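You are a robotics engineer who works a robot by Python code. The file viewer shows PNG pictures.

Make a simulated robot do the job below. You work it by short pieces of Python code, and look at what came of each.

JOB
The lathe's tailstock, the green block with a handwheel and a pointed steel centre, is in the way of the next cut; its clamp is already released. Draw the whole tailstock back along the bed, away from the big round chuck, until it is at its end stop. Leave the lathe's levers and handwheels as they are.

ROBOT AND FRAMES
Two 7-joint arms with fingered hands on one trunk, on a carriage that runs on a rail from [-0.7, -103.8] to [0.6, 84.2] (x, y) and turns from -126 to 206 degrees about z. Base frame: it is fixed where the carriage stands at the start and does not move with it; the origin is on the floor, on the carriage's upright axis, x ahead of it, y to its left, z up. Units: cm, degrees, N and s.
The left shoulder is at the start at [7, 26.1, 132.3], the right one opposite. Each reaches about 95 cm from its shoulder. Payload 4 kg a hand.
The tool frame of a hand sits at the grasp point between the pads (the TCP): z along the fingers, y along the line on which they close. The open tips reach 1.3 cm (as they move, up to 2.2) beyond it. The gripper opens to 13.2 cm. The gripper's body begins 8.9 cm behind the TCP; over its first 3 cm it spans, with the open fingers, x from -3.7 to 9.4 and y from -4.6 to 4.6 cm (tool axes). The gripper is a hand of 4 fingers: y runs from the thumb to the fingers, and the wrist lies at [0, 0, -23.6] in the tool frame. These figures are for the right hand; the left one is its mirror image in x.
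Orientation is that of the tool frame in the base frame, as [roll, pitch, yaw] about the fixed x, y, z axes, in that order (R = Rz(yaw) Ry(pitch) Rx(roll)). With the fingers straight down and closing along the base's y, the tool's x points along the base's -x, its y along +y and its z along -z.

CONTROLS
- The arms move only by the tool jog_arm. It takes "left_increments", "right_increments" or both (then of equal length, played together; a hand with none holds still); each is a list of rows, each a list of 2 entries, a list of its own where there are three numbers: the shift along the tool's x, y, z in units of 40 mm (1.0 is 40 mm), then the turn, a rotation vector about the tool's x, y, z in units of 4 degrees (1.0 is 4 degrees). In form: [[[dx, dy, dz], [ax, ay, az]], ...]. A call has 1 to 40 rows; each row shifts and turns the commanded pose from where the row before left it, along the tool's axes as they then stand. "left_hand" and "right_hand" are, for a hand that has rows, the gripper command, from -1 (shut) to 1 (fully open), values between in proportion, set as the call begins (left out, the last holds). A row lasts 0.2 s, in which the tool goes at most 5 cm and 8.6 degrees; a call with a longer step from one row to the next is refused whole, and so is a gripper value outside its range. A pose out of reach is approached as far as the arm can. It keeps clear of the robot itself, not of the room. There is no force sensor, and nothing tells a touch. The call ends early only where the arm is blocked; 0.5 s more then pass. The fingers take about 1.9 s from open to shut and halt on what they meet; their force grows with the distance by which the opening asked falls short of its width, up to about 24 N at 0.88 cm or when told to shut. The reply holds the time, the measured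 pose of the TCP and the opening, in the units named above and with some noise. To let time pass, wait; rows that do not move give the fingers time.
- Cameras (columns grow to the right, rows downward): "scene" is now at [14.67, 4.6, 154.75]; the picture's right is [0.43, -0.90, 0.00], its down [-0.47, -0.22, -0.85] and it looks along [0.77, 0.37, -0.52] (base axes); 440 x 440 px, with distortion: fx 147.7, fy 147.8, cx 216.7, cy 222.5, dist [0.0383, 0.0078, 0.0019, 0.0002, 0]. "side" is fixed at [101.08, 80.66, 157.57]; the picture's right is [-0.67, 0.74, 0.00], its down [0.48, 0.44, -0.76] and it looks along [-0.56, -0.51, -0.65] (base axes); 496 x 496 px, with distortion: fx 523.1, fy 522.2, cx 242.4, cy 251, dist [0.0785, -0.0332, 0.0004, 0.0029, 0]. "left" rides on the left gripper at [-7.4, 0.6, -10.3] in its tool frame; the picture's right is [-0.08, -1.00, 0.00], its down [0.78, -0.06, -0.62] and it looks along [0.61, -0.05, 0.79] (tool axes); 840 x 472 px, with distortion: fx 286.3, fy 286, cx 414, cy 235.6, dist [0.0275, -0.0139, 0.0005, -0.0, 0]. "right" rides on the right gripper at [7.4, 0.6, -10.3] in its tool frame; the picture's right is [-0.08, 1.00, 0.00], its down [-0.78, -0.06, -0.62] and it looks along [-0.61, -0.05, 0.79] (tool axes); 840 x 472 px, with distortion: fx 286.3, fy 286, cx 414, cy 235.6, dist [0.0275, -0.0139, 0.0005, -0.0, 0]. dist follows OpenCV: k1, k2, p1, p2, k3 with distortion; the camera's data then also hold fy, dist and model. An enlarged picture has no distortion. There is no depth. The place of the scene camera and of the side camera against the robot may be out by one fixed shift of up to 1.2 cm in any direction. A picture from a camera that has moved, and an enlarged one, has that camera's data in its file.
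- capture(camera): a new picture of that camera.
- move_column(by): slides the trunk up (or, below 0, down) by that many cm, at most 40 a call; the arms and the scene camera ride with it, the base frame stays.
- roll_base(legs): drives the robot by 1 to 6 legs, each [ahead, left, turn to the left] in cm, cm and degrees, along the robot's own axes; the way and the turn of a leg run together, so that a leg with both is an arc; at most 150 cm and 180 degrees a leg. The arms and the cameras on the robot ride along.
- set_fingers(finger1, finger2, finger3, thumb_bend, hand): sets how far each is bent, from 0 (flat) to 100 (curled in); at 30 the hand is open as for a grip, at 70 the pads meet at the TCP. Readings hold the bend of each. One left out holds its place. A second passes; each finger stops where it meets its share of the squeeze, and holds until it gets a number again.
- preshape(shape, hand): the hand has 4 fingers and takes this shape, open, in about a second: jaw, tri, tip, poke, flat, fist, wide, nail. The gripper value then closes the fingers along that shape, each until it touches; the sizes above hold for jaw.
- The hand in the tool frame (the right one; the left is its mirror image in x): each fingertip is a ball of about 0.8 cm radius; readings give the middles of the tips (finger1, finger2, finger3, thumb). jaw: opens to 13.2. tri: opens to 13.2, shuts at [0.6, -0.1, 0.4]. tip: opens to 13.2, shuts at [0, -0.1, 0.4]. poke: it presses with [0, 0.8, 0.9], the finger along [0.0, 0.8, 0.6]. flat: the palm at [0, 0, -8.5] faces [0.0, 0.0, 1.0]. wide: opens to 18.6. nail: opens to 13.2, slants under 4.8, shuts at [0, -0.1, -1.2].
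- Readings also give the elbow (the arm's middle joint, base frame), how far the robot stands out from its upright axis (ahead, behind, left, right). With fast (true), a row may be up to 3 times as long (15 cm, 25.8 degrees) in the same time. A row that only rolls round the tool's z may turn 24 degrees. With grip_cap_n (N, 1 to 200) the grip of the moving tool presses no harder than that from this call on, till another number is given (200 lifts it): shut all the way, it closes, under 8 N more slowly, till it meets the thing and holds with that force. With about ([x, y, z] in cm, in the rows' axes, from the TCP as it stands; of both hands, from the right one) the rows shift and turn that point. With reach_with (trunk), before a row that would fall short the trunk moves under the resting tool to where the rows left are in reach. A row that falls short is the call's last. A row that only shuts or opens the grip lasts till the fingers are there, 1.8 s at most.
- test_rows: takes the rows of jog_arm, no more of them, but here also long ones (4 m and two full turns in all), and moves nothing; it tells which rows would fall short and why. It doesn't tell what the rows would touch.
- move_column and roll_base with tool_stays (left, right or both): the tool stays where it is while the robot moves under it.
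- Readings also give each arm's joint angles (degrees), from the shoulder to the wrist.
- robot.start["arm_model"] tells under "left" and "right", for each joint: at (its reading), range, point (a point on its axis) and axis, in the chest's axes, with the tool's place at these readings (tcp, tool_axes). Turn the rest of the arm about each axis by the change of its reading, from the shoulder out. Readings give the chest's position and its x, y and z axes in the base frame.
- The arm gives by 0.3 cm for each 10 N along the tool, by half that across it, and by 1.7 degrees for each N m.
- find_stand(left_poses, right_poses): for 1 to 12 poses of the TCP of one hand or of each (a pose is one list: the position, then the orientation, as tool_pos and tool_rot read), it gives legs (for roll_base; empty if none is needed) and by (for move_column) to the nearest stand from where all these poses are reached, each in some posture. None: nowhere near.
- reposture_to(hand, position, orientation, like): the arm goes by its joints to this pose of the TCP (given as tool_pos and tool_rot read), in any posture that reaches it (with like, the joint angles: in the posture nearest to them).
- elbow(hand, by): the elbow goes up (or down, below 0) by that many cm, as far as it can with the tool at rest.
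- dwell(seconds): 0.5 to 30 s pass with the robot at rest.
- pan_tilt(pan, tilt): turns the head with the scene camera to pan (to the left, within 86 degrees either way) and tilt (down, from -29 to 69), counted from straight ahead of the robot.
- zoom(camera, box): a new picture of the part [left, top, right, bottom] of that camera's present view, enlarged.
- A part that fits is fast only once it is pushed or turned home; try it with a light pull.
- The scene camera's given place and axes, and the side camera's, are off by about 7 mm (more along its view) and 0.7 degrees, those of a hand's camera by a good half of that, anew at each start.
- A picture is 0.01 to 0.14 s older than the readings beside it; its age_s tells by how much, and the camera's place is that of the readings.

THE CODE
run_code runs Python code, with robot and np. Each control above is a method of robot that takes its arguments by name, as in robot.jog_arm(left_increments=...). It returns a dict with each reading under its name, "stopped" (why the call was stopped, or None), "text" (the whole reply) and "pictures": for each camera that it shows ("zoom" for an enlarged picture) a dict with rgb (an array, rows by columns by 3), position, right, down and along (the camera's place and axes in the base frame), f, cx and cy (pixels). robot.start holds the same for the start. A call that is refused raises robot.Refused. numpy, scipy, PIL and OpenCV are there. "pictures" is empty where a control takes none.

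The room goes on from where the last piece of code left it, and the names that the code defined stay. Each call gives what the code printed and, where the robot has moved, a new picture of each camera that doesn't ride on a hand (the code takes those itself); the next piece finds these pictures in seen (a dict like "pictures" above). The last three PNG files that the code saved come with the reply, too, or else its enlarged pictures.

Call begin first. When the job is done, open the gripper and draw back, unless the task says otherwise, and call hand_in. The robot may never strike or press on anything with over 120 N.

Request:
begin()

```text
The code runs in /workdir/runs/start0.
clock: 0.0
left_tool_pos: [31.76, 49.29, 120.31]
left_tool_rot: [180.0, 0.1, -180.0]
left_opening: 13.15
left_shape: jaw
left_bend: [30.0, 30.0, 30.0, 30.0]
left_fingertips: [[-2.25, 7.38, 0.51], [-0.05, 7.41, 0.43], [2.2, 7.39, 0.53], [-0.02, -7.57, 0.36]]
left_joint angles: [46.0, 109.4, -36.8, 118.7, -73.1, 92.9, -73.8]
left_elbow: [1.12, 61.93, 141.09]
right_tool_pos: [55.57, 4.63, 126.16]
right_tool_rot: [-180.0, 0.0, 180.0]
right_opening: 13.19
right_shape: jaw
right_bend: [30.0, 30.0, 30.0, 30.0]
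right_fingertips: [[2.33, 7.41, 0.52], [0.0, 7.46, 0.57], [-2.3, 7.38, 0.53], [0.04, -7.44, 0.45]]
right_joint angles: [95.8, 3.0, -68.4, 87.1, 95.1, -112.1, -3.8]
right_elbow: [43.86, -25.06, 137.2]
trunk travel left (down, up): [-80.0, 14.0]
robot x, y, heading: [0.0, 0.11, -0.1]
stands out: [59.6, 21.8, 105.3, 124.9]
chest position: [0.05, -0.08, 132.25]
chest axes: [[1.0, 0.0, 0.0], [0.0, 1.0, 0.0], [0.0, 0.0, 1.0]]
head pan, tilt: [25.4, 31.4]
at 0 s; pictures: scene, side
```

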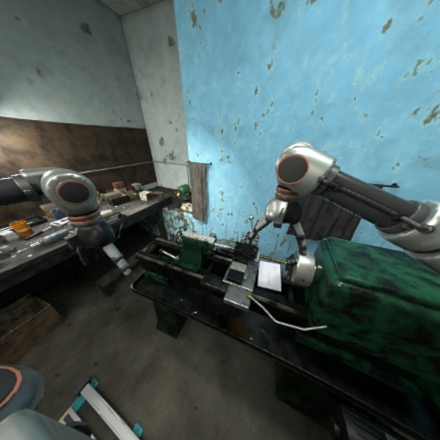

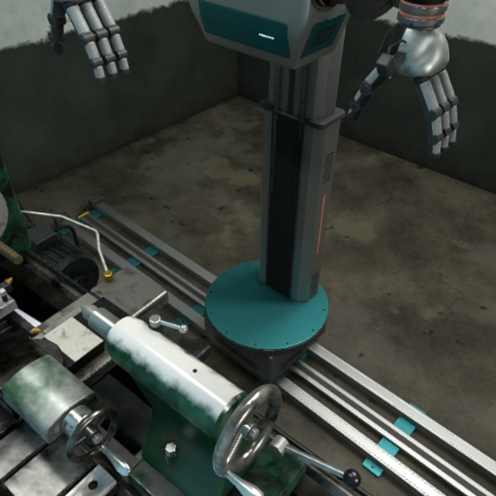

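```python
from PIL import Image
print(robot.start.keys())
r=robot.zoom(camera='scene',box=[130,190,280,340])
print({k:v for k,v in r['pictures']['zoom'].items() if k!='rgb'}, r['pictures']['zoom']['rgb'].shape)
Image.fromarray(r['pictures']['zoom']['rgb']).save('z1.png')
for c in ['left','right']:
    r=robot.capture(camera=c)
    p=r['pictures'][c]
    print({k:v for k,v in p.items() if k!='rgb'})
    Image.fromarray(p['rgb']).save(c+'.png')
print(robot.start['arm_model'])
```

```text
dict_keys(['stopped', 'text', 'clock', 'left_tool_pos', 'left_tool_rot', 'left_opening', 'left_shape', 'left_bend', 'left_fingertips', 'left_joint angles', 'left_elbow', 'right_tool_pos', 'right_tool_rot', 'right_opening', 'right_shape', 'right_bend', 'right_fingertips', 'right_joint angles', 'right_elbow', 'trunk travel left (down, up)', 'robot x, y, heading', 'stands out', 'chest position', 'chest axes', 'head pan, tilt', 'pictures', 'arm_model'])
{'position': array([ 14.67,   4.6 , 154.75]), 'right': array([ 0.4288, -0.9034,  0.    ]), 'down': array([-0.4702, -0.2232, -0.8538]), 'along': array([ 0.7713,  0.3662, -0.5205]), 'f': 438.2, 'cx': 253.5, 'cy': 98.9, 'age_s': 0.034} (440, 440, 3)
{'position': array([ 39.18,  49.89, 130.77]), 'right': array([ 7.80e-02, -9.97e-01,  4.00e-04]), 'down': array([-0.7843, -0.0611,  0.6173]), 'along': array([-0.6153, -0.0485, -0.7867]), 'f': 286.3, 'cx': 414.0, 'cy': 235.6, 'fy': 286.0, 'dist': array([ 0.0275, -0.0139,  0.0005, -0.    ,  0.    ]), 'model': 'radial', 'age_s': 0.023}
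{'position': array([ 48.23,   5.34, 136.55]), 'right': array([7.73e-02, 9.97e-01, 6.00e-04]), 'down': array([ 0.785 , -0.0612,  0.6165]), 'along': array([ 0.6146, -0.0471, -0.7874]), 'f': 286.3, 'cx': 414.0, 'cy': 235.6, 'fy': 286.0, 'dist': array([ 0.0275, -0.0139,  0.0005, -0.    ,  0.    ]), 'model': 'radial', 'age_s': 0.048}
{'left': {'at': [45.97, 109.37, -36.8, 118.73, -73.12, 92.85, -73.77], 'range': [[-66.0, 170.0], [-23.0, 147.0], [-147.0, 147.0], [2.0, 144.0], [-164.0, 164.0], [-115.0, 115.0], [-172.0, 172.0]], 'point': [[7.0, 18.79, 0.0], [7.0, 26.1, 0.0], [4.34, 36.65, 2.58], [1.13, 61.87, 9.16], [12.07, 61.81, 10.6], [31.8, 49.32, 11.71], [31.8, 49.32, 6.21]], 'axis': [[0.0, -1.0, 0.0], [0.695, 0.0, 0.719], [0.2385, -0.9434, -0.2306], [0.1269, 0.2656, -0.9557], [-0.9589, 0.2792, -0.0497], [0.2795, 0.9601, 0.0001], [0.0001, -0.0001, 1.0]], 'slides': [False, False, False, False, False, False, False], 'tcp': [31.8, 49.32, -11.92], 'tool_axes': [[-1.0, 0.0, 0.0001], [0.0, 1.0, 0.0001], [-0.0001, 0.0001, -1.0]]}, 'right': {'at': [95.79, 2.98, -68.38, 87.06, 95.05, -112.09, -3.82], 'range': [[-66.0, 170.0], [-23.0, 147.0], [-147.0, 147.0], [2.0, 144.0], [-164.0, 164.0], [-115.0, 115.0], [-172.0, 172.0]], 'point': [[7.0, -18.8, 0.0], [7.0, -26.11, 0.0], [18.11, -26.69, 1.13], [44.05, -25.14, 4.92], [47.81, -15.67, 9.15], [55.66, 4.67, 17.6], [55.66, 4.67, 12.1]], 'axis': [[0.0, -1.0, 0.0], [0.1009, 0.0, -0.9949], [0.9935, -0.052, 0.1008], [-0.1129, -0.3679, 0.923], [0.0618, 0.9245, 0.3761], [0.9978, -0.0667, 0.0], [0.0, 0.0, -1.0]], 'slides': [False, False, False, False, False, False, False], 'tcp': [55.66, 4.67, -6.04], 'tool_axes': [[-1.0, 0.0001, 0.0], [0.0001, 1.0, 0.0], [0.0, 0.0, -1.0]]}}
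at 0 s; pictures: z1.png, left.png, right.png
```

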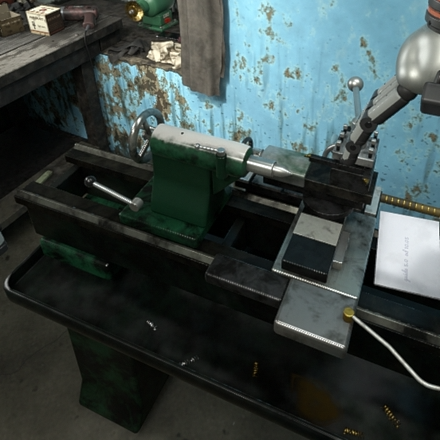

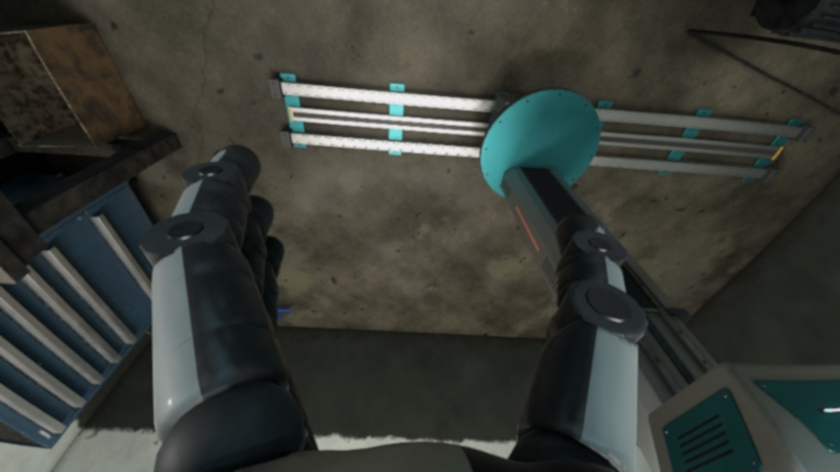

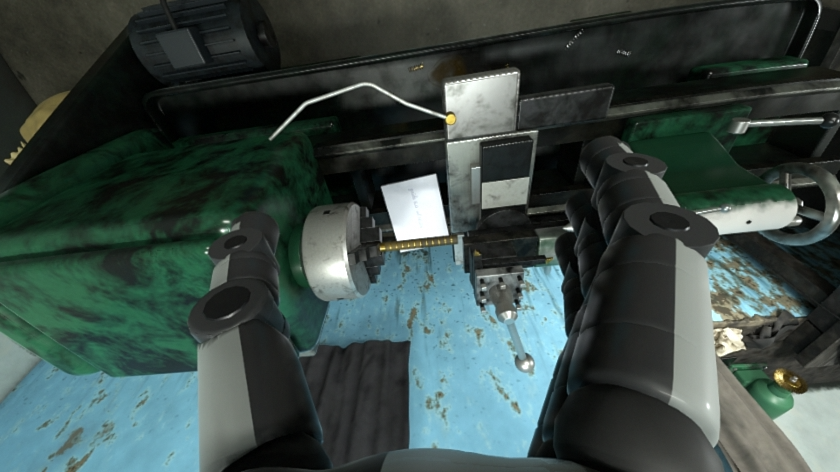

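```python
import cv2
from scipy.spatial.transform import Rotation as Rot
def save(p,name,scale=1):
    im=Image.fromarray(p['rgb'])
    if scale!=1: im=im.resize((int(im.width*scale),int(im.height*scale)),Image.LANCZOS)
    im.save(name)
def ray(p,u,v):
    f=p['f'];fy=p.get('fy',f)
    if 'dist' in p and p['dist'] is not None:
        K=np.array([[f,0,p['cx']],[0,fy,p['cy']],[0,0,1.]])
        x,y=cv2.undistortPoints(np.array([[[u,v]]],float),K,np.array(p['dist'],float))[0,0]
    else: x,y=(u-p['cx'])/f,(v-p['cy'])/fy
    d=np.array(p['along'])+x*np.array(p['right'])+y*np.array(p['down'])
    return np.array(p['position'],float),d/np.linalg.norm(d)
def tri(*obs):
    A=np.zeros((3,3));b=np.zeros(3);rs=[]
    for p,u,v in obs:
        o,d=ray(p,u,v);M=np.eye(3)-np.outer(d,d);A+=M;b+=M@o;rs.append((o,M))
    X=np.linalg.solve(A,b)
    return X.round(1),[round(float(np.linalg.norm(M@(X-o))),2) for o,M in rs]
def proj(p,X):
    X=np.atleast_2d(X)-p['position']
    c=np.stack([X@p['right'],X@p['down'],X@p['along']],1)
    f=p['f'];fy=p.get('fy',f)
    K=np.array([[f,0,p['cx']],[0,fy,p['cy']],[0,0,1.]])
    d=np.array(p['dist'],float) if p.get('dist') is not None else np.zeros(5)
    return cv2.projectPoints(c,np.zeros(3),np.zeros(3),K,d)[0][:,0]
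def onz(p,u,v,z,ax=2):
    o,d=ray(p,u,v);return (o+d*(z-o[ax])/d[ax]).round(1)
sc1=robot.zoom(camera='scene',box=[130,215,230,315])['pictures']['zoom'];save(sc1,'sc1.png',2)
sd1=robot.zoom(camera='side',box=[60,186,370,496])['pictures']['zoom'];save(sd1,'sd1.png',2)
rt1=robot.zoom(camera='right',box=[600,20,840,260])['pictures']['zoom'];save(rt1,'rt1.png',1.5)
for p in (sc1,sd1,rt1): print(p['rgb'].shape,{k:v for k,v in p.items() if k!='rgb'})
```

```text
(440, 440, 3) {'position': array([ 14.67,   4.6 , 154.75]), 'right': array([ 0.4288, -0.9034,  0.    ]), 'down': array([-0.4702, -0.2232, -0.8538]), 'along': array([ 0.7713,  0.3662, -0.5205]), 'f': 657.4, 'cx': 380.8, 'cy': 34.7, 'age_s': 0.034}
(496, 496, 3) {'position': array([101.08,  80.66, 157.57]), 'right': array([-0.6739,  0.7388,  0.    ]), 'down': array([ 0.477 ,  0.4351, -0.7636]), 'along': array([-0.5642, -0.5146, -0.6457]), 'f': 843.0, 'cx': 291.9, 'cy': 105.6, 'age_s': 0.082}
(475, 840, 3) {'position': array([ 48.23,   5.34, 136.55]), 'right': array([7.73e-02, 9.97e-01, 6.00e-04]), 'down': array([ 0.785 , -0.0612,  0.6165]), 'along': array([ 0.6146, -0.0471, -0.7874]), 'f': 540.4, 'cx': -19.8, 'cy': 428.5, 'age_s': 0.048}
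at 0 s; pictures: sc1.png, sd1.png, rt1.png
```

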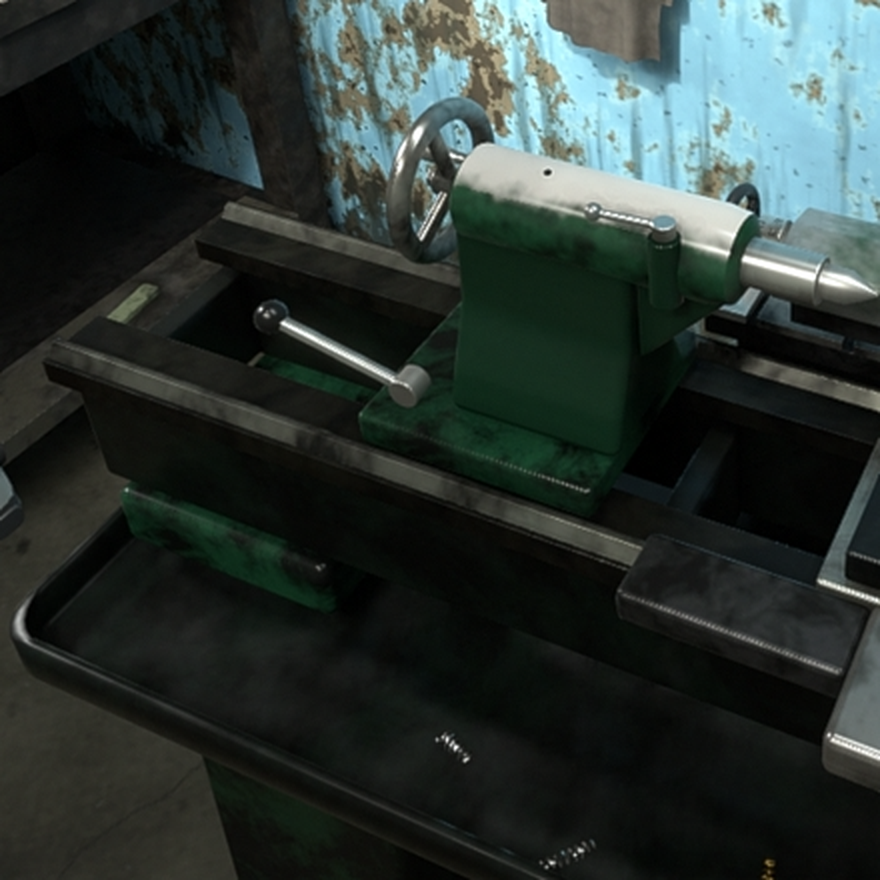

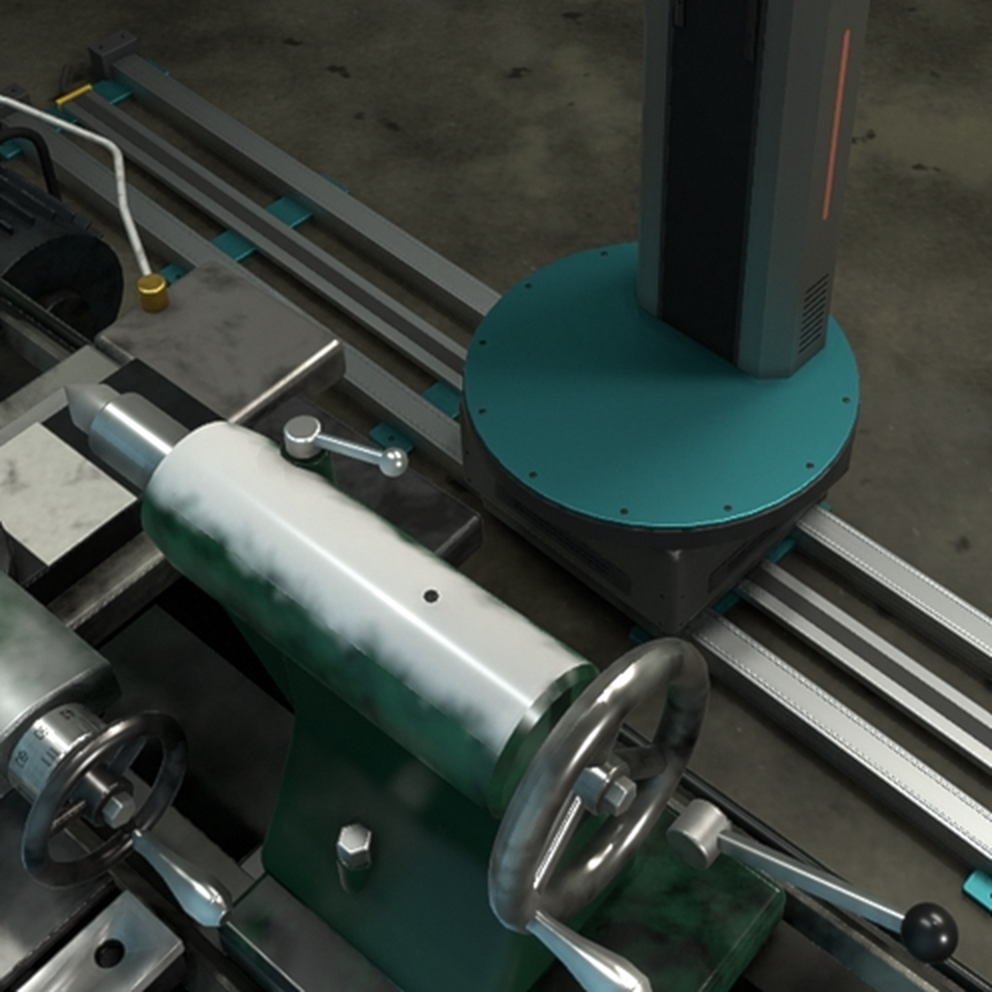

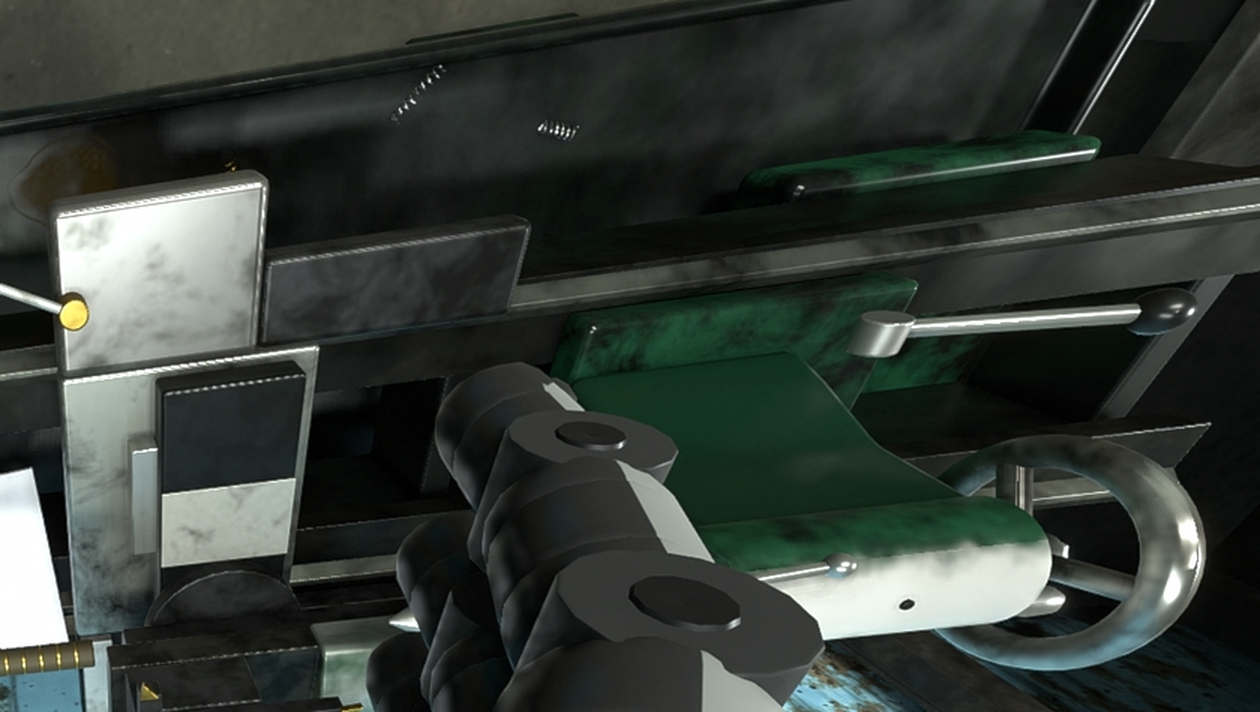

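```python
def S(p,u,v,s): return (p,(u+.5)/s-.5,(v+.5)/s-.5)
pts={
'oil':[S(sc1,547,172,2),S(sd1,431,596,2),S(rt1,907,604,1.5)],
'smallball':[S(sc1,592,211,2),S(sd1,393,461,2),S(rt1,842,566,1.5)],
'bigball':[S(sc1,270,317,2),S(sd1,929,932,2),S(rt1,1163,311,1.5)],
'tip':[S(sc1,879,294,2),S(sd1,67,388,2),S(rt1,390,622,1.5)],
'smallhub':[S(sc1,663,222,2),S(sd1,302,430,2)],
'bighub':[S(sc1,410,385,2),S(sd1,700,833,2),S(rt1,882,333,1.5)],
'bedend_far':[S(sc1,197,243,2),S(rt1,1210,424,1.5)],
'basecorner':[S(sc1,361,415,2),S(sd1,783,893,2),S(rt1,916,283,1.5)],
'wing':[S(sc1,620,595,2),S(sd1,479,517,2),S(rt1,528,221,1.5)],
}
for k,v in pts.items(): print(k,tri(*v))
```

```text
oil (array([ 74.6,  49. , 103.2]), [1.02, 0.52, 0.95])
smallball (array([ 71.3,  43.4, 104.1]), [1.08, 0.53, 1.0])
bigball (array([65.8, 68.6, 89.8]), [1.07, 0.59, 1.07])
tip (array([76.4, 25.8, 99.8]), [1.13, 0.46, 1.03])
smallhub (array([ 72.3,  38.5, 103. ]), [0.47, 0.47])
bighub (array([67.3, 57.7, 86.4]), [1.08, 0.56, 1.08])
bedend_far (array([77.7, 91.2, 80.6]), [1.24, 1.24])
basecorner (array([65.5, 61.4, 83.2]), [1.02, 0.53, 1.03])
wing (array([59.9, 36. , 84.1]), [1.08, 0.56, 1.06])
at 0 s; pictures: none, as the robot has not moved
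```

```python
r=robot.pan_tilt(pan=60,tilt=35)
sc2=robot.capture(camera='scene')['pictures']['scene'];save(sc2,'sc2.png',2)
print({k:v for k,v in sc2.items() if k!='rgb'})
print(r['text'])
```

```text
{'position': array([ 10.22,   9.07, 154.09]), 'right': array([ 0.8668, -0.4987,  0.    ]), 'down': array([-0.2857, -0.4966, -0.8196]), 'along': array([ 0.4087,  0.7105, -0.5729]), 'f': 147.7, 'cx': 216.7, 'cy': 222.5, 'fy': 147.8, 'dist': array([0.0383, 0.0078, 0.0019, 0.0002, 0.    ]), 'model': 'radial', 'age_s': 0.04}
clock: 1.4
left_tool_pos: [31.76, 49.29, 120.31]
left_tool_rot: [180.0, 0.1, -180.0]
left_opening: 13.15
left_shape: jaw
left_bend: [30.0, 30.0, 30.0, 30.0]
left_fingertips: [[-2.25, 7.38, 0.51], [-0.05, 7.41, 0.43], [2.2, 7.39, 0.53], [-0.02, -7.57, 0.36]]
left_joint angles: [46.0, 109.4, -36.8, 118.7, -73.1, 92.9, -73.8]
left_elbow: [1.12, 61.93, 141.09]
right_tool_pos: [55.57, 4.63, 126.16]
right_tool_rot: [-180.0, 0.0, 180.0]
right_opening: 13.19
right_shape: jaw
right_bend: [30.0, 30.0, 30.0, 30.0]
right_fingertips: [[2.33, 7.41, 0.52], [0.0, 7.46, 0.57], [-2.3, 7.38, 0.53], [0.04, -7.44, 0.45]]
right_joint angles: [95.8, 3.0, -68.4, 87.1, 95.1, -112.1, -3.8]
right_elbow: [43.86, -25.06, 137.2]
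trunk travel left (down, up): [-80.0, 14.0]
robot x, y, heading: [0.0, 0.11, -0.1]
stands out: [59.6, 21.9, 105.3, 124.9]
chest position: [0.05, -0.08, 132.25]
chest axes: [[1.0, 0.0, 0.0], [0.0, 1.0, 0.0], [0.0, 0.0, 1.0]]
head pan, tilt: [60.1, 35.0]
at 1 s; pictures: scene, side, sc2.png
```

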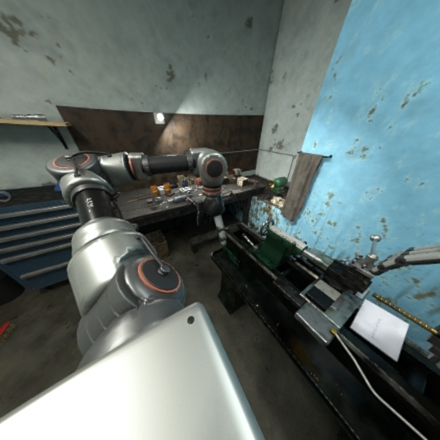

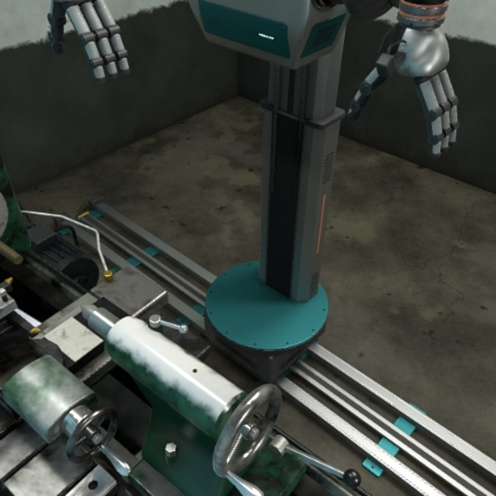

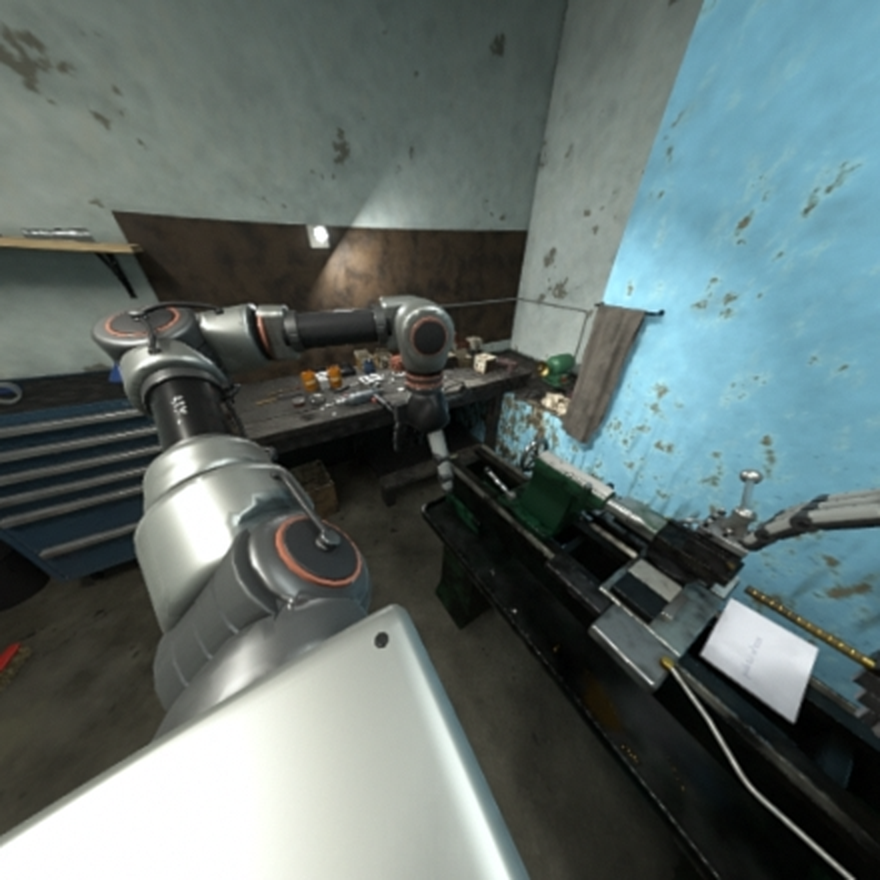

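```python
def st(r,keys=('stopped','clock','right_tool_pos','right_tool_rot','right_opening','right_joint angles','right_elbow','robot x, y, heading','trunk travel left (down, up)')):
    for k in keys: print(k,r.get(k))
robot.pan_tilt(pan=10,tilt=42)
r=robot.roll_base(legs=[[0,45,0]]);st(r)
rt2=robot.capture(camera='right')['pictures']['right'];save(rt2,'rt2.png',1.5)
sc3=robot.zoom(camera='scene',box=[130,140,310,320])['pictures']['zoom'];save(sc3,'sc3.png',2)
```

```text
stopped None
clock 5.8
right_tool_pos [55.93, 48.33, 126.31]
right_tool_rot [179.9, 0.0, 180.0]
right_opening 13.19
right_joint angles [95.8, 3.0, -68.4, 87.1, 95.1, -112.1, -3.8]
right_elbow [44.31, 18.97, 137.17]
robot x, y, heading [0.14, 43.68, -0.0]
trunk travel left (down, up) [-80.0, 14.0]
at 6 s; pictures: scene, side, rt2.png, sc3.png
```

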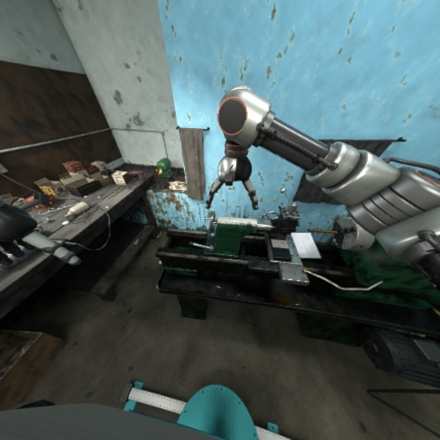

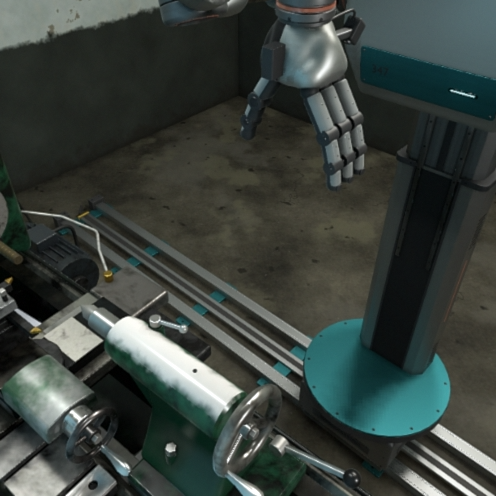

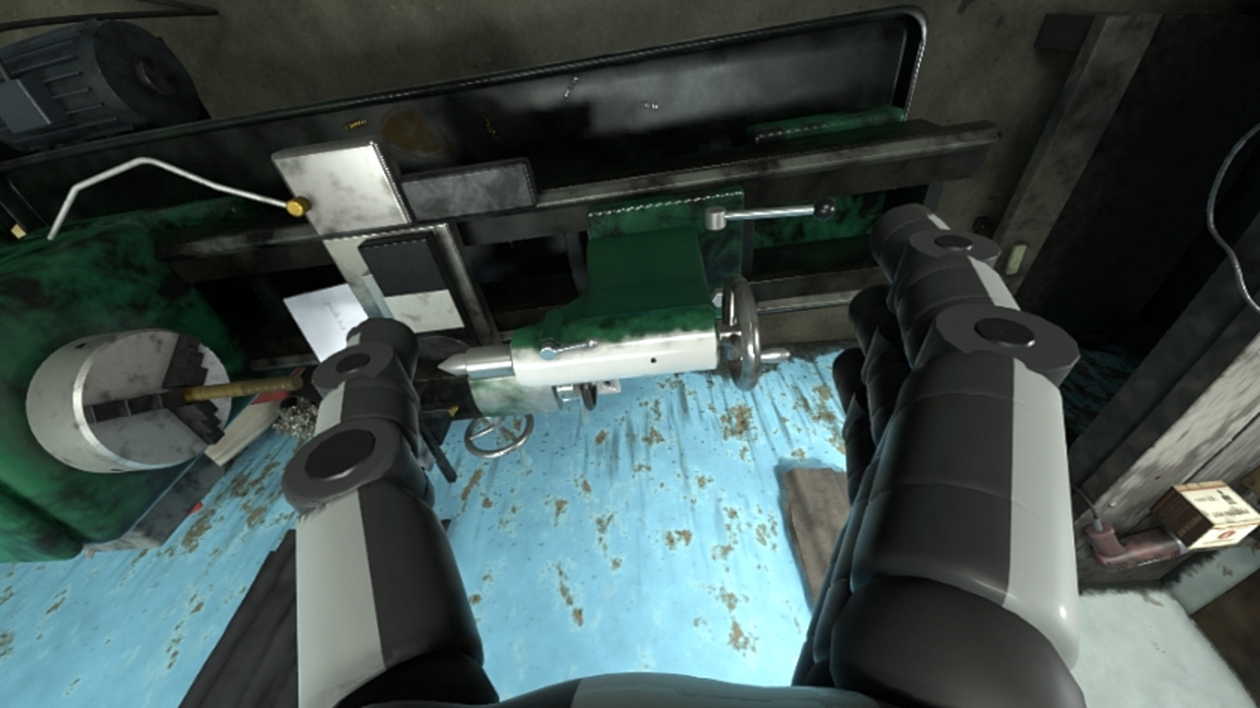

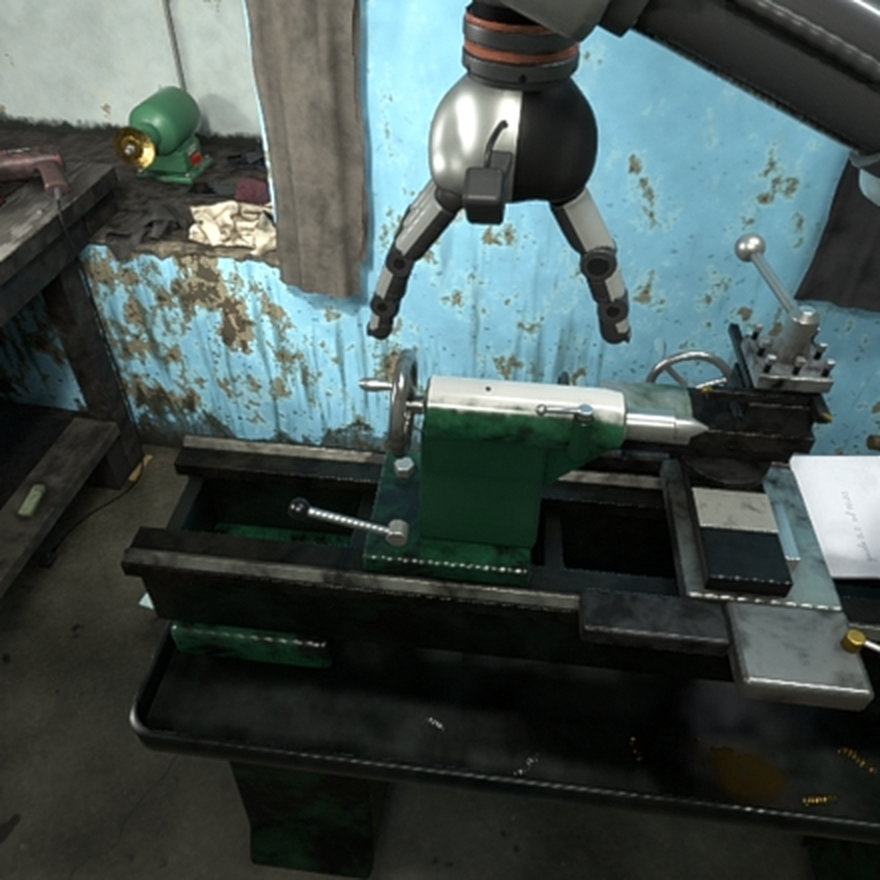

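```python
rt3=robot.zoom(camera='right',box=[280,100,580,290])['pictures']['zoom'];save(rt3,'rt3.png',1.5)
rt4=robot.zoom(camera='right',box=[460,50,700,230])['pictures']['zoom'];save(rt4,'rt4.png',1.5)
sc4=robot.zoom(camera='scene',box=[150,195,270,315])['pictures']['zoom'];save(sc4,'sc4.png',2.5)
```

```text
at 6 s; pictures: rt3.png, rt4.png, sc4.png
```

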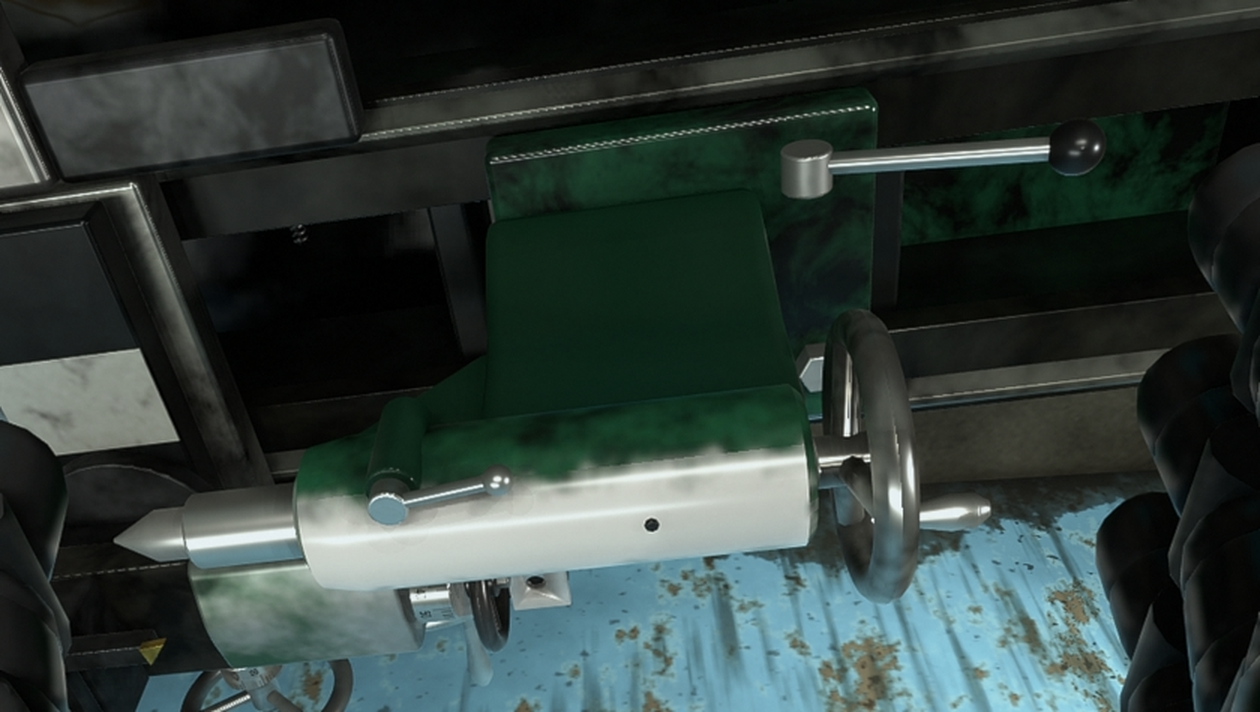

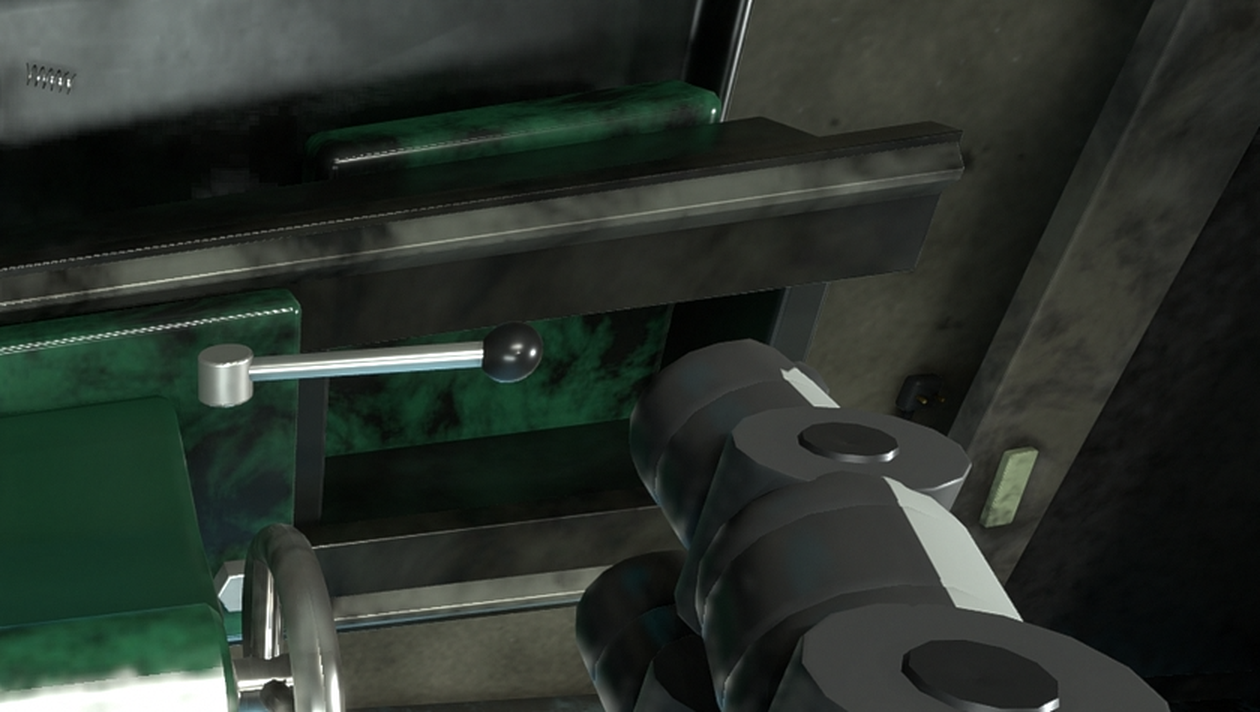

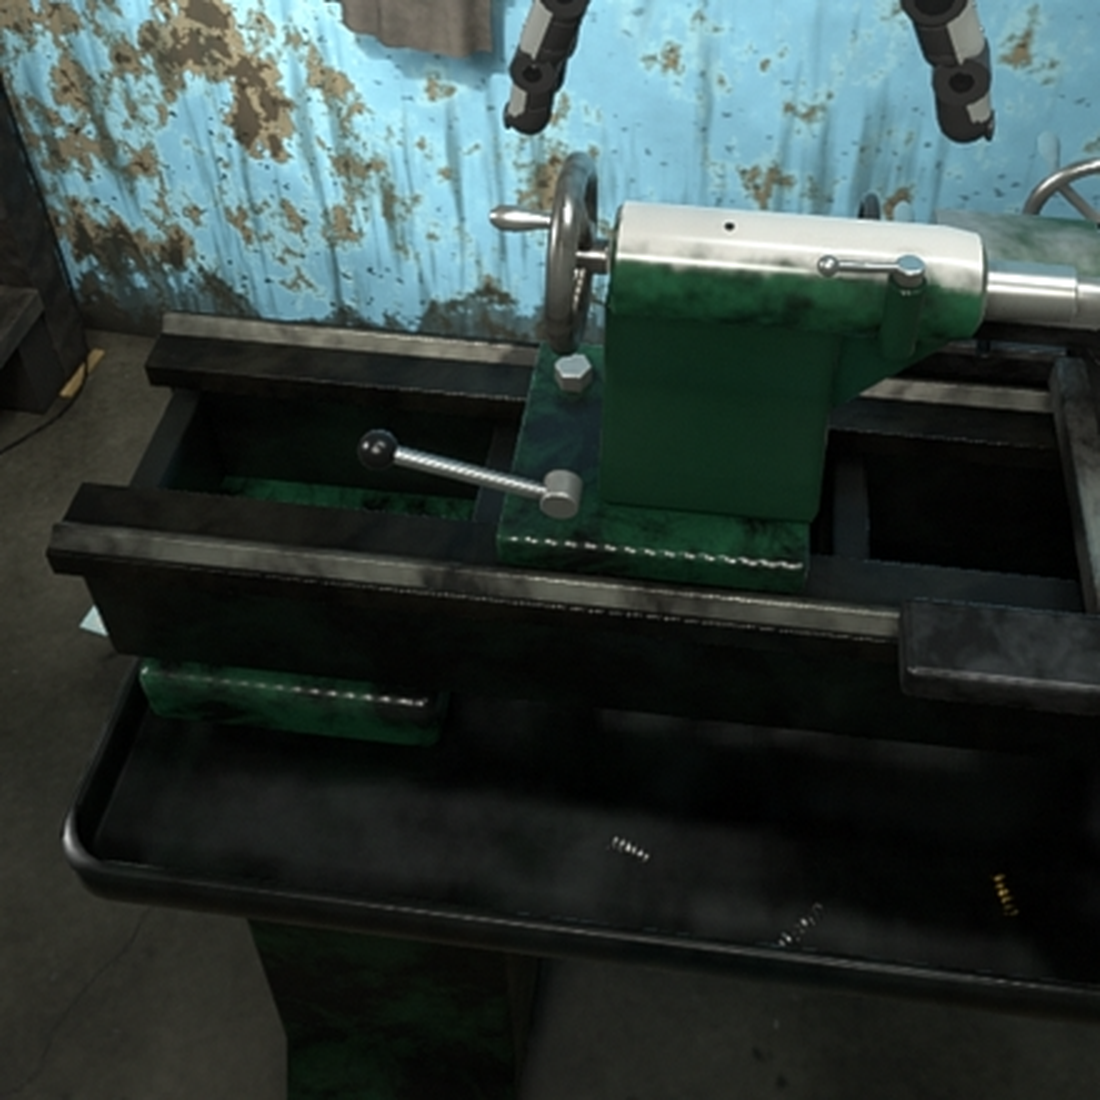

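```python
R={'oil':[S(rt1,907,604,1.5),S(rt3,651,524,1.5)],
'smallball':[S(rt1,842,566,1.5),S(rt3,498,481,1.5)],
'bigball':[S(rt1,1163,311,1.5),S(rt3,1077,148,1.5)],
'tip':[S(rt1,390,622,1.5),S(rt3,113,541,1.5)],
'bighub':[S(rt1,882,333,1.5),S(rt3,806,169,1.5)]}
C={'oil':[S(sc1,547,172,2),S(sc4,729,226,2.5)],
'smallball':[S(sc1,592,211,2),S(sc4,828,265,2.5)],
'bigball':[S(sc1,270,317,2),S(sc4,377,449,2.5)],
'tip':[S(sc1,879,294,2),S(sc3,707,429,2)],
'bighub':[S(sc1,410,385,2),S(sc4,561,493,2.5)]}
for k in R: print(k,tri(*R[k]),tri(*C[k]),tri(*R[k],*C[k]))
# V way crest
for z in (81,82,83):
    a=onz(*S(rt3,362,137,1.5),z);b=onz(*S(rt4,960,170,1.5),z);print(z,a,b,np.degrees(np.arctan2(-(b-a)[0],(b-a)[1])))
    a=onz(*S(sc4,898,612,2.5),z);b=onz(*S(sc4,55,524,2.5),z);print(z,a,b,np.degrees(np.arctan2(-(b-a)[0],(b-a)[1])))
print('ped front bottom',tri(S(rt3,492,222,1.5),S(sc4,815,519,2.5)))
print('ped back bottom',tri(S(rt3,755,190,1.5),S(sc4,600,502,2.5)))
print('base front',tri(S(rt3,490,160,1.5),S(sc4,805,567,2.5)))
print('base back',tri(S(rt3,875,105,1.5),S(sc4,503,538,2.5)))
print('crest end',tri(S(rt4,960,170,1.5),S(sc4,55,524,2.5)))
```

```text
oil (array([ 75.1,  49.9, 103.7]), [0.0, 0.0]) (array([ 74.4,  49.2, 102.2]), [0.09, 0.09]) (array([ 74.8,  49.6, 102.8]), [0.99, 0.82, 0.94, 0.81])
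smallball (array([ 71.8,  44.3, 104.6]), [0.02, 0.02]) (array([ 71. ,  43.4, 103. ]), [0.09, 0.09]) (array([ 71.6,  43.9, 103.6]), [1.06, 0.85, 0.98, 0.86])
bigball (array([66.3, 69.3, 90.6]), [0.05, 0.05]) (array([65.6, 69. , 88.7]), [0.16, 0.16]) (array([66.1, 69.5, 89.2]), [1.06, 0.78, 1.01, 0.77])
tip (array([ 76.9,  26.6, 100.3]), [0.01, 0.01]) (array([76.3, 25.6, 98.4]), [0.02, 0.02]) (array([76.7, 26. , 99.2]), [1.17, 0.83, 0.95, 0.94])
bighub (array([67.7, 58.4, 87.1]), [0.04, 0.04]) (array([67. , 57.9, 85.1]), [0.11, 0.11]) (array([67.5, 58.4, 85.6]), [1.13, 0.73, 0.96, 0.8])
81 [66.6 36.7 81. ] [63.3 91.8 81. ] 3.427413597364451
81 [64.9 36.5 81. ] [62.2 90.5 81. ] 2.8624052261117505
82 [66.3 36.9 82. ] [63. 91. 82.] 3.4906116706694634
82 [64.2 36.7 82. ] [61.5 89.9 82. ] 2.9053757098622324
83 [66.  37.1 83. ] [62.7 90.2 83. ] 3.5561810942551144
83 [63.5 36.8 83. ] [60.8 89.3 83. ] 2.944046349987627
ped front bottom (array([72.7, 42.2, 78.8]), [0.33, 0.33])
ped back bottom (array([72.1, 56.9, 78.4]), [0.46, 0.46])
base front (array([69.6, 42.5, 77.7]), [0.27, 0.27])
base back (array([67.5, 62.7, 79.3]), [0.64, 0.64])
crest end (array([63.3, 91.9, 79.9]), [0.6, 0.6])
at 6 s; pictures: none, as the robot has not moved
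```

```python
th=np.radians(3.7);U=np.array([-np.sin(th),np.cos(th),0]);V=np.array([np.cos(th),np.sin(th),0])
G=np.array([75.1,50.3,100.3])
for hand,yaw in (('left',93.7),('right',-86.3),('right',93.7)):
    poses=[list(map(float,G+U*s+[0,0,h]))+[180,0,yaw] for s,h in ((0,18),(0,0),(15,0),(30,0),(30,18))]
    try:
        r=robot.find_stand(**{hand+'_poses':poses});print(hand,yaw,r['text'])
    except Exception as e: print(e)
print('compound wheel hub',tri(S(sd1,118,808,2),S(rt3,505,600,1.5)))
print('compound handle end',tri(S(sd1,222,918,2),S(rt3,481,680,1.5)))
print('handle end',tri(S(sc4,490,215,2.5),S(rt3,990,510,1.5)))
for nm,(u,v) in {'barrel back':(815,465),'wheel near':(858,310),'wheel far':(885,602),'wheel top':(897,490),'barrel front':(297,500)}.items():
    print(nm,onz(*S(rt3,u,v,1.5),75,0))
```

```text
left 93.7 legs: [[0.0, 0.0, -30.0]]
by: 0.0
right -86.3 legs: [[0.14, 14.34, 0.0], [0.0, 0.0, 60.0]]
by: 0.0
right 93.7 legs: [[0.14, 14.34, 0.0], [0.0, 0.0, 60.0]]
by: 0.0
compound wheel hub (array([86.7, 42.3, 95. ]), [0.18, 0.18])
compound handle end (array([87.8, 45. , 96.9]), [4.36, 4.36])
handle end (array([82.3, 66.2, 94.7]), [0.75, 0.75])
barrel back [ 75.   56.9 100.6]
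wheel near [75.  61.3 87.7]
wheel far [ 75.   57.8 108.9]
wheel top [ 75.   59.7 102.6]
barrel front [ 75.   35.3 100.7]
at 6 s; pictures: scene, side
```

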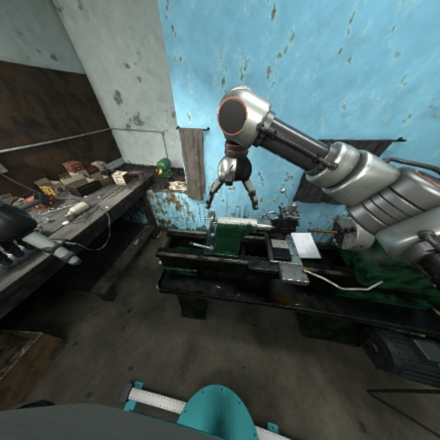

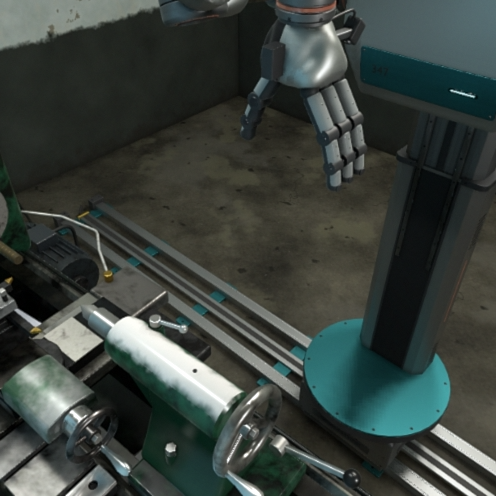

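```python
LK=('stopped','clock','left_tool_pos','left_tool_rot','left_opening','left_bend','left_fingertips','left_joint angles','left_elbow','robot x, y, heading','trunk travel left (down, up)')
r=robot.roll_base(legs=[[0,0,-35]]);st(r,LK);last=r
def RM(rpy): return Rot.from_euler('xyz',rpy,degrees=True).as_matrix()
def rows_to(p0,R0,p1,R1,step=3.0,ang=6.0,nmin=1):
    p0=np.array(p0,float);p1=np.array(p1,float)
    rv=Rot.from_matrix(R0.T@R1).as_rotvec()
    n=max(nmin,int(np.ceil(np.linalg.norm(p1-p0)/step)),int(np.ceil(np.degrees(np.linalg.norm(rv))/ang)))
    rows=[];Rc=R0.copy()
    for i in range(n):
        d=Rc.T@((p1-p0)/n)
        rows.append([list(map(float,d/4)),list(map(float,np.degrees(rv/n)/4))])
        Rc=Rc@Rot.from_rotvec(rv/n).as_matrix()
    return rows
RG=RM([180,0,93.7])
P0=np.array(r['left_tool_pos']);R0=RM(r['left_tool_rot'])
A=G+[0,0,20]
rows=rows_to(P0,R0,A,RG)
full=rows+rows_to(A,RG,G,RG,5)+rows_to(G,RG,G+U*30,RG,5)+rows_to(G+U*30,RG,A+U*30,RG,5)
print(len(rows),len(full));print(robot.test_rows(left_increments=full)['text'])
```

```text
stopped None
clock 8.3
left_tool_pos [54.71, 65.74, 120.32]
left_tool_rot [-179.9, 0.1, 144.6]
left_opening 13.15
left_bend [30.0, 30.0, 30.0, 30.0]
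left_fingertips [[-2.25, 7.38, 0.51], [-0.05, 7.41, 0.43], [2.2, 7.39, 0.53], [-0.02, -7.57, 0.36]]
left_joint angles [46.0, 109.4, -36.8, 118.7, -73.1, 92.9, -73.8]
left_elbow [37.13, 93.73, 141.59]
robot x, y, heading [0.32, 43.77, -35.2]
trunk travel left (down, up) [-80.0, 14.0]
9 24
every row is in reach
left fingertips at the last pose, as now bent (base frame): [[80.8, 78.4, 119.9], [80.7, 80.7, 119.9], [80.5, 83.0, 119.9], [65.7, 79.7, 120.0]]
at 8 s; pictures: scene, side
```

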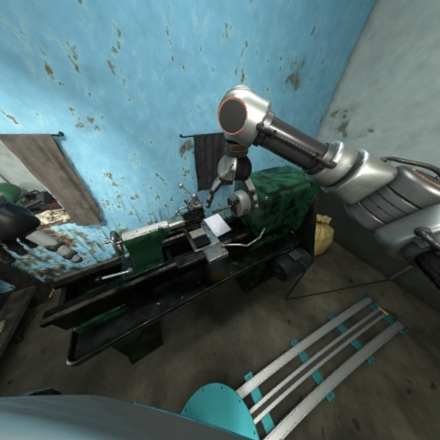

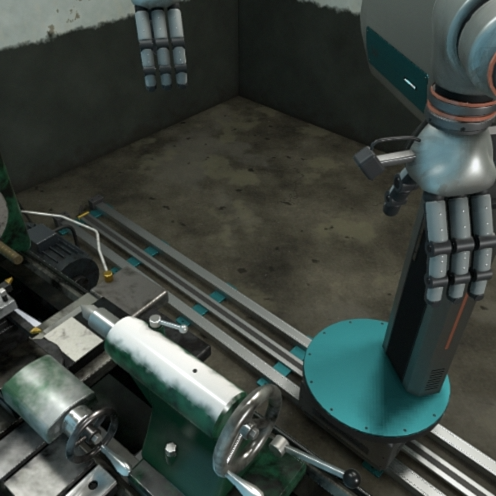

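```python
r=robot.jog_arm(left_increments=rows);st(r,LK);last=r
robot.pan_tilt(pan=42,tilt=40)
l1=robot.capture(camera='left')['pictures']['left'];save(l1,'l1.png',1.5)
sc5=robot.zoom(camera='scene',box=[150,150,290,290])['pictures']['zoom'];save(sc5,'sc5.png',2)
print({k:v for k,v in l1.items() if k!='rgb'})
```

```text
stopped None
clock 10.7
left_tool_pos [75.28, 50.34, 120.48]
left_tool_rot [-179.8, -0.4, 93.7]
left_opening 13.16
left_bend [30.0, 30.0, 30.0, 30.0]
left_fingertips [[-2.25, 7.38, 0.51], [-0.05, 7.41, 0.43], [2.2, 7.39, 0.53], [-0.02, -7.57, 0.36]]
left_joint angles [85.3, 61.1, -63.3, 73.4, -99.1, 111.1, -130.9]
left_elbow [55.98, 74.74, 132.63]
robot x, y, heading [0.32, 43.77, -35.2]
trunk travel left (down, up) [-80.0, 14.0]
{'position': array([ 76.35,  42.99, 130.69]), 'right': array([-0.9898, -0.1425,  0.0034]), 'down': array([-0.1097,  0.777 ,  0.6198]), 'along': array([-0.091 ,  0.6132, -0.7847]), 'f': 286.3, 'cx': 414.0, 'cy': 235.6, 'fy': 286.0, 'dist': array([ 0.0275, -0.0139,  0.0005, -0.    ,  0.    ]), 'model': 'radial', 'age_s': 0.021}
at 12 s; pictures: scene, side, l1.png, sc5.png
```

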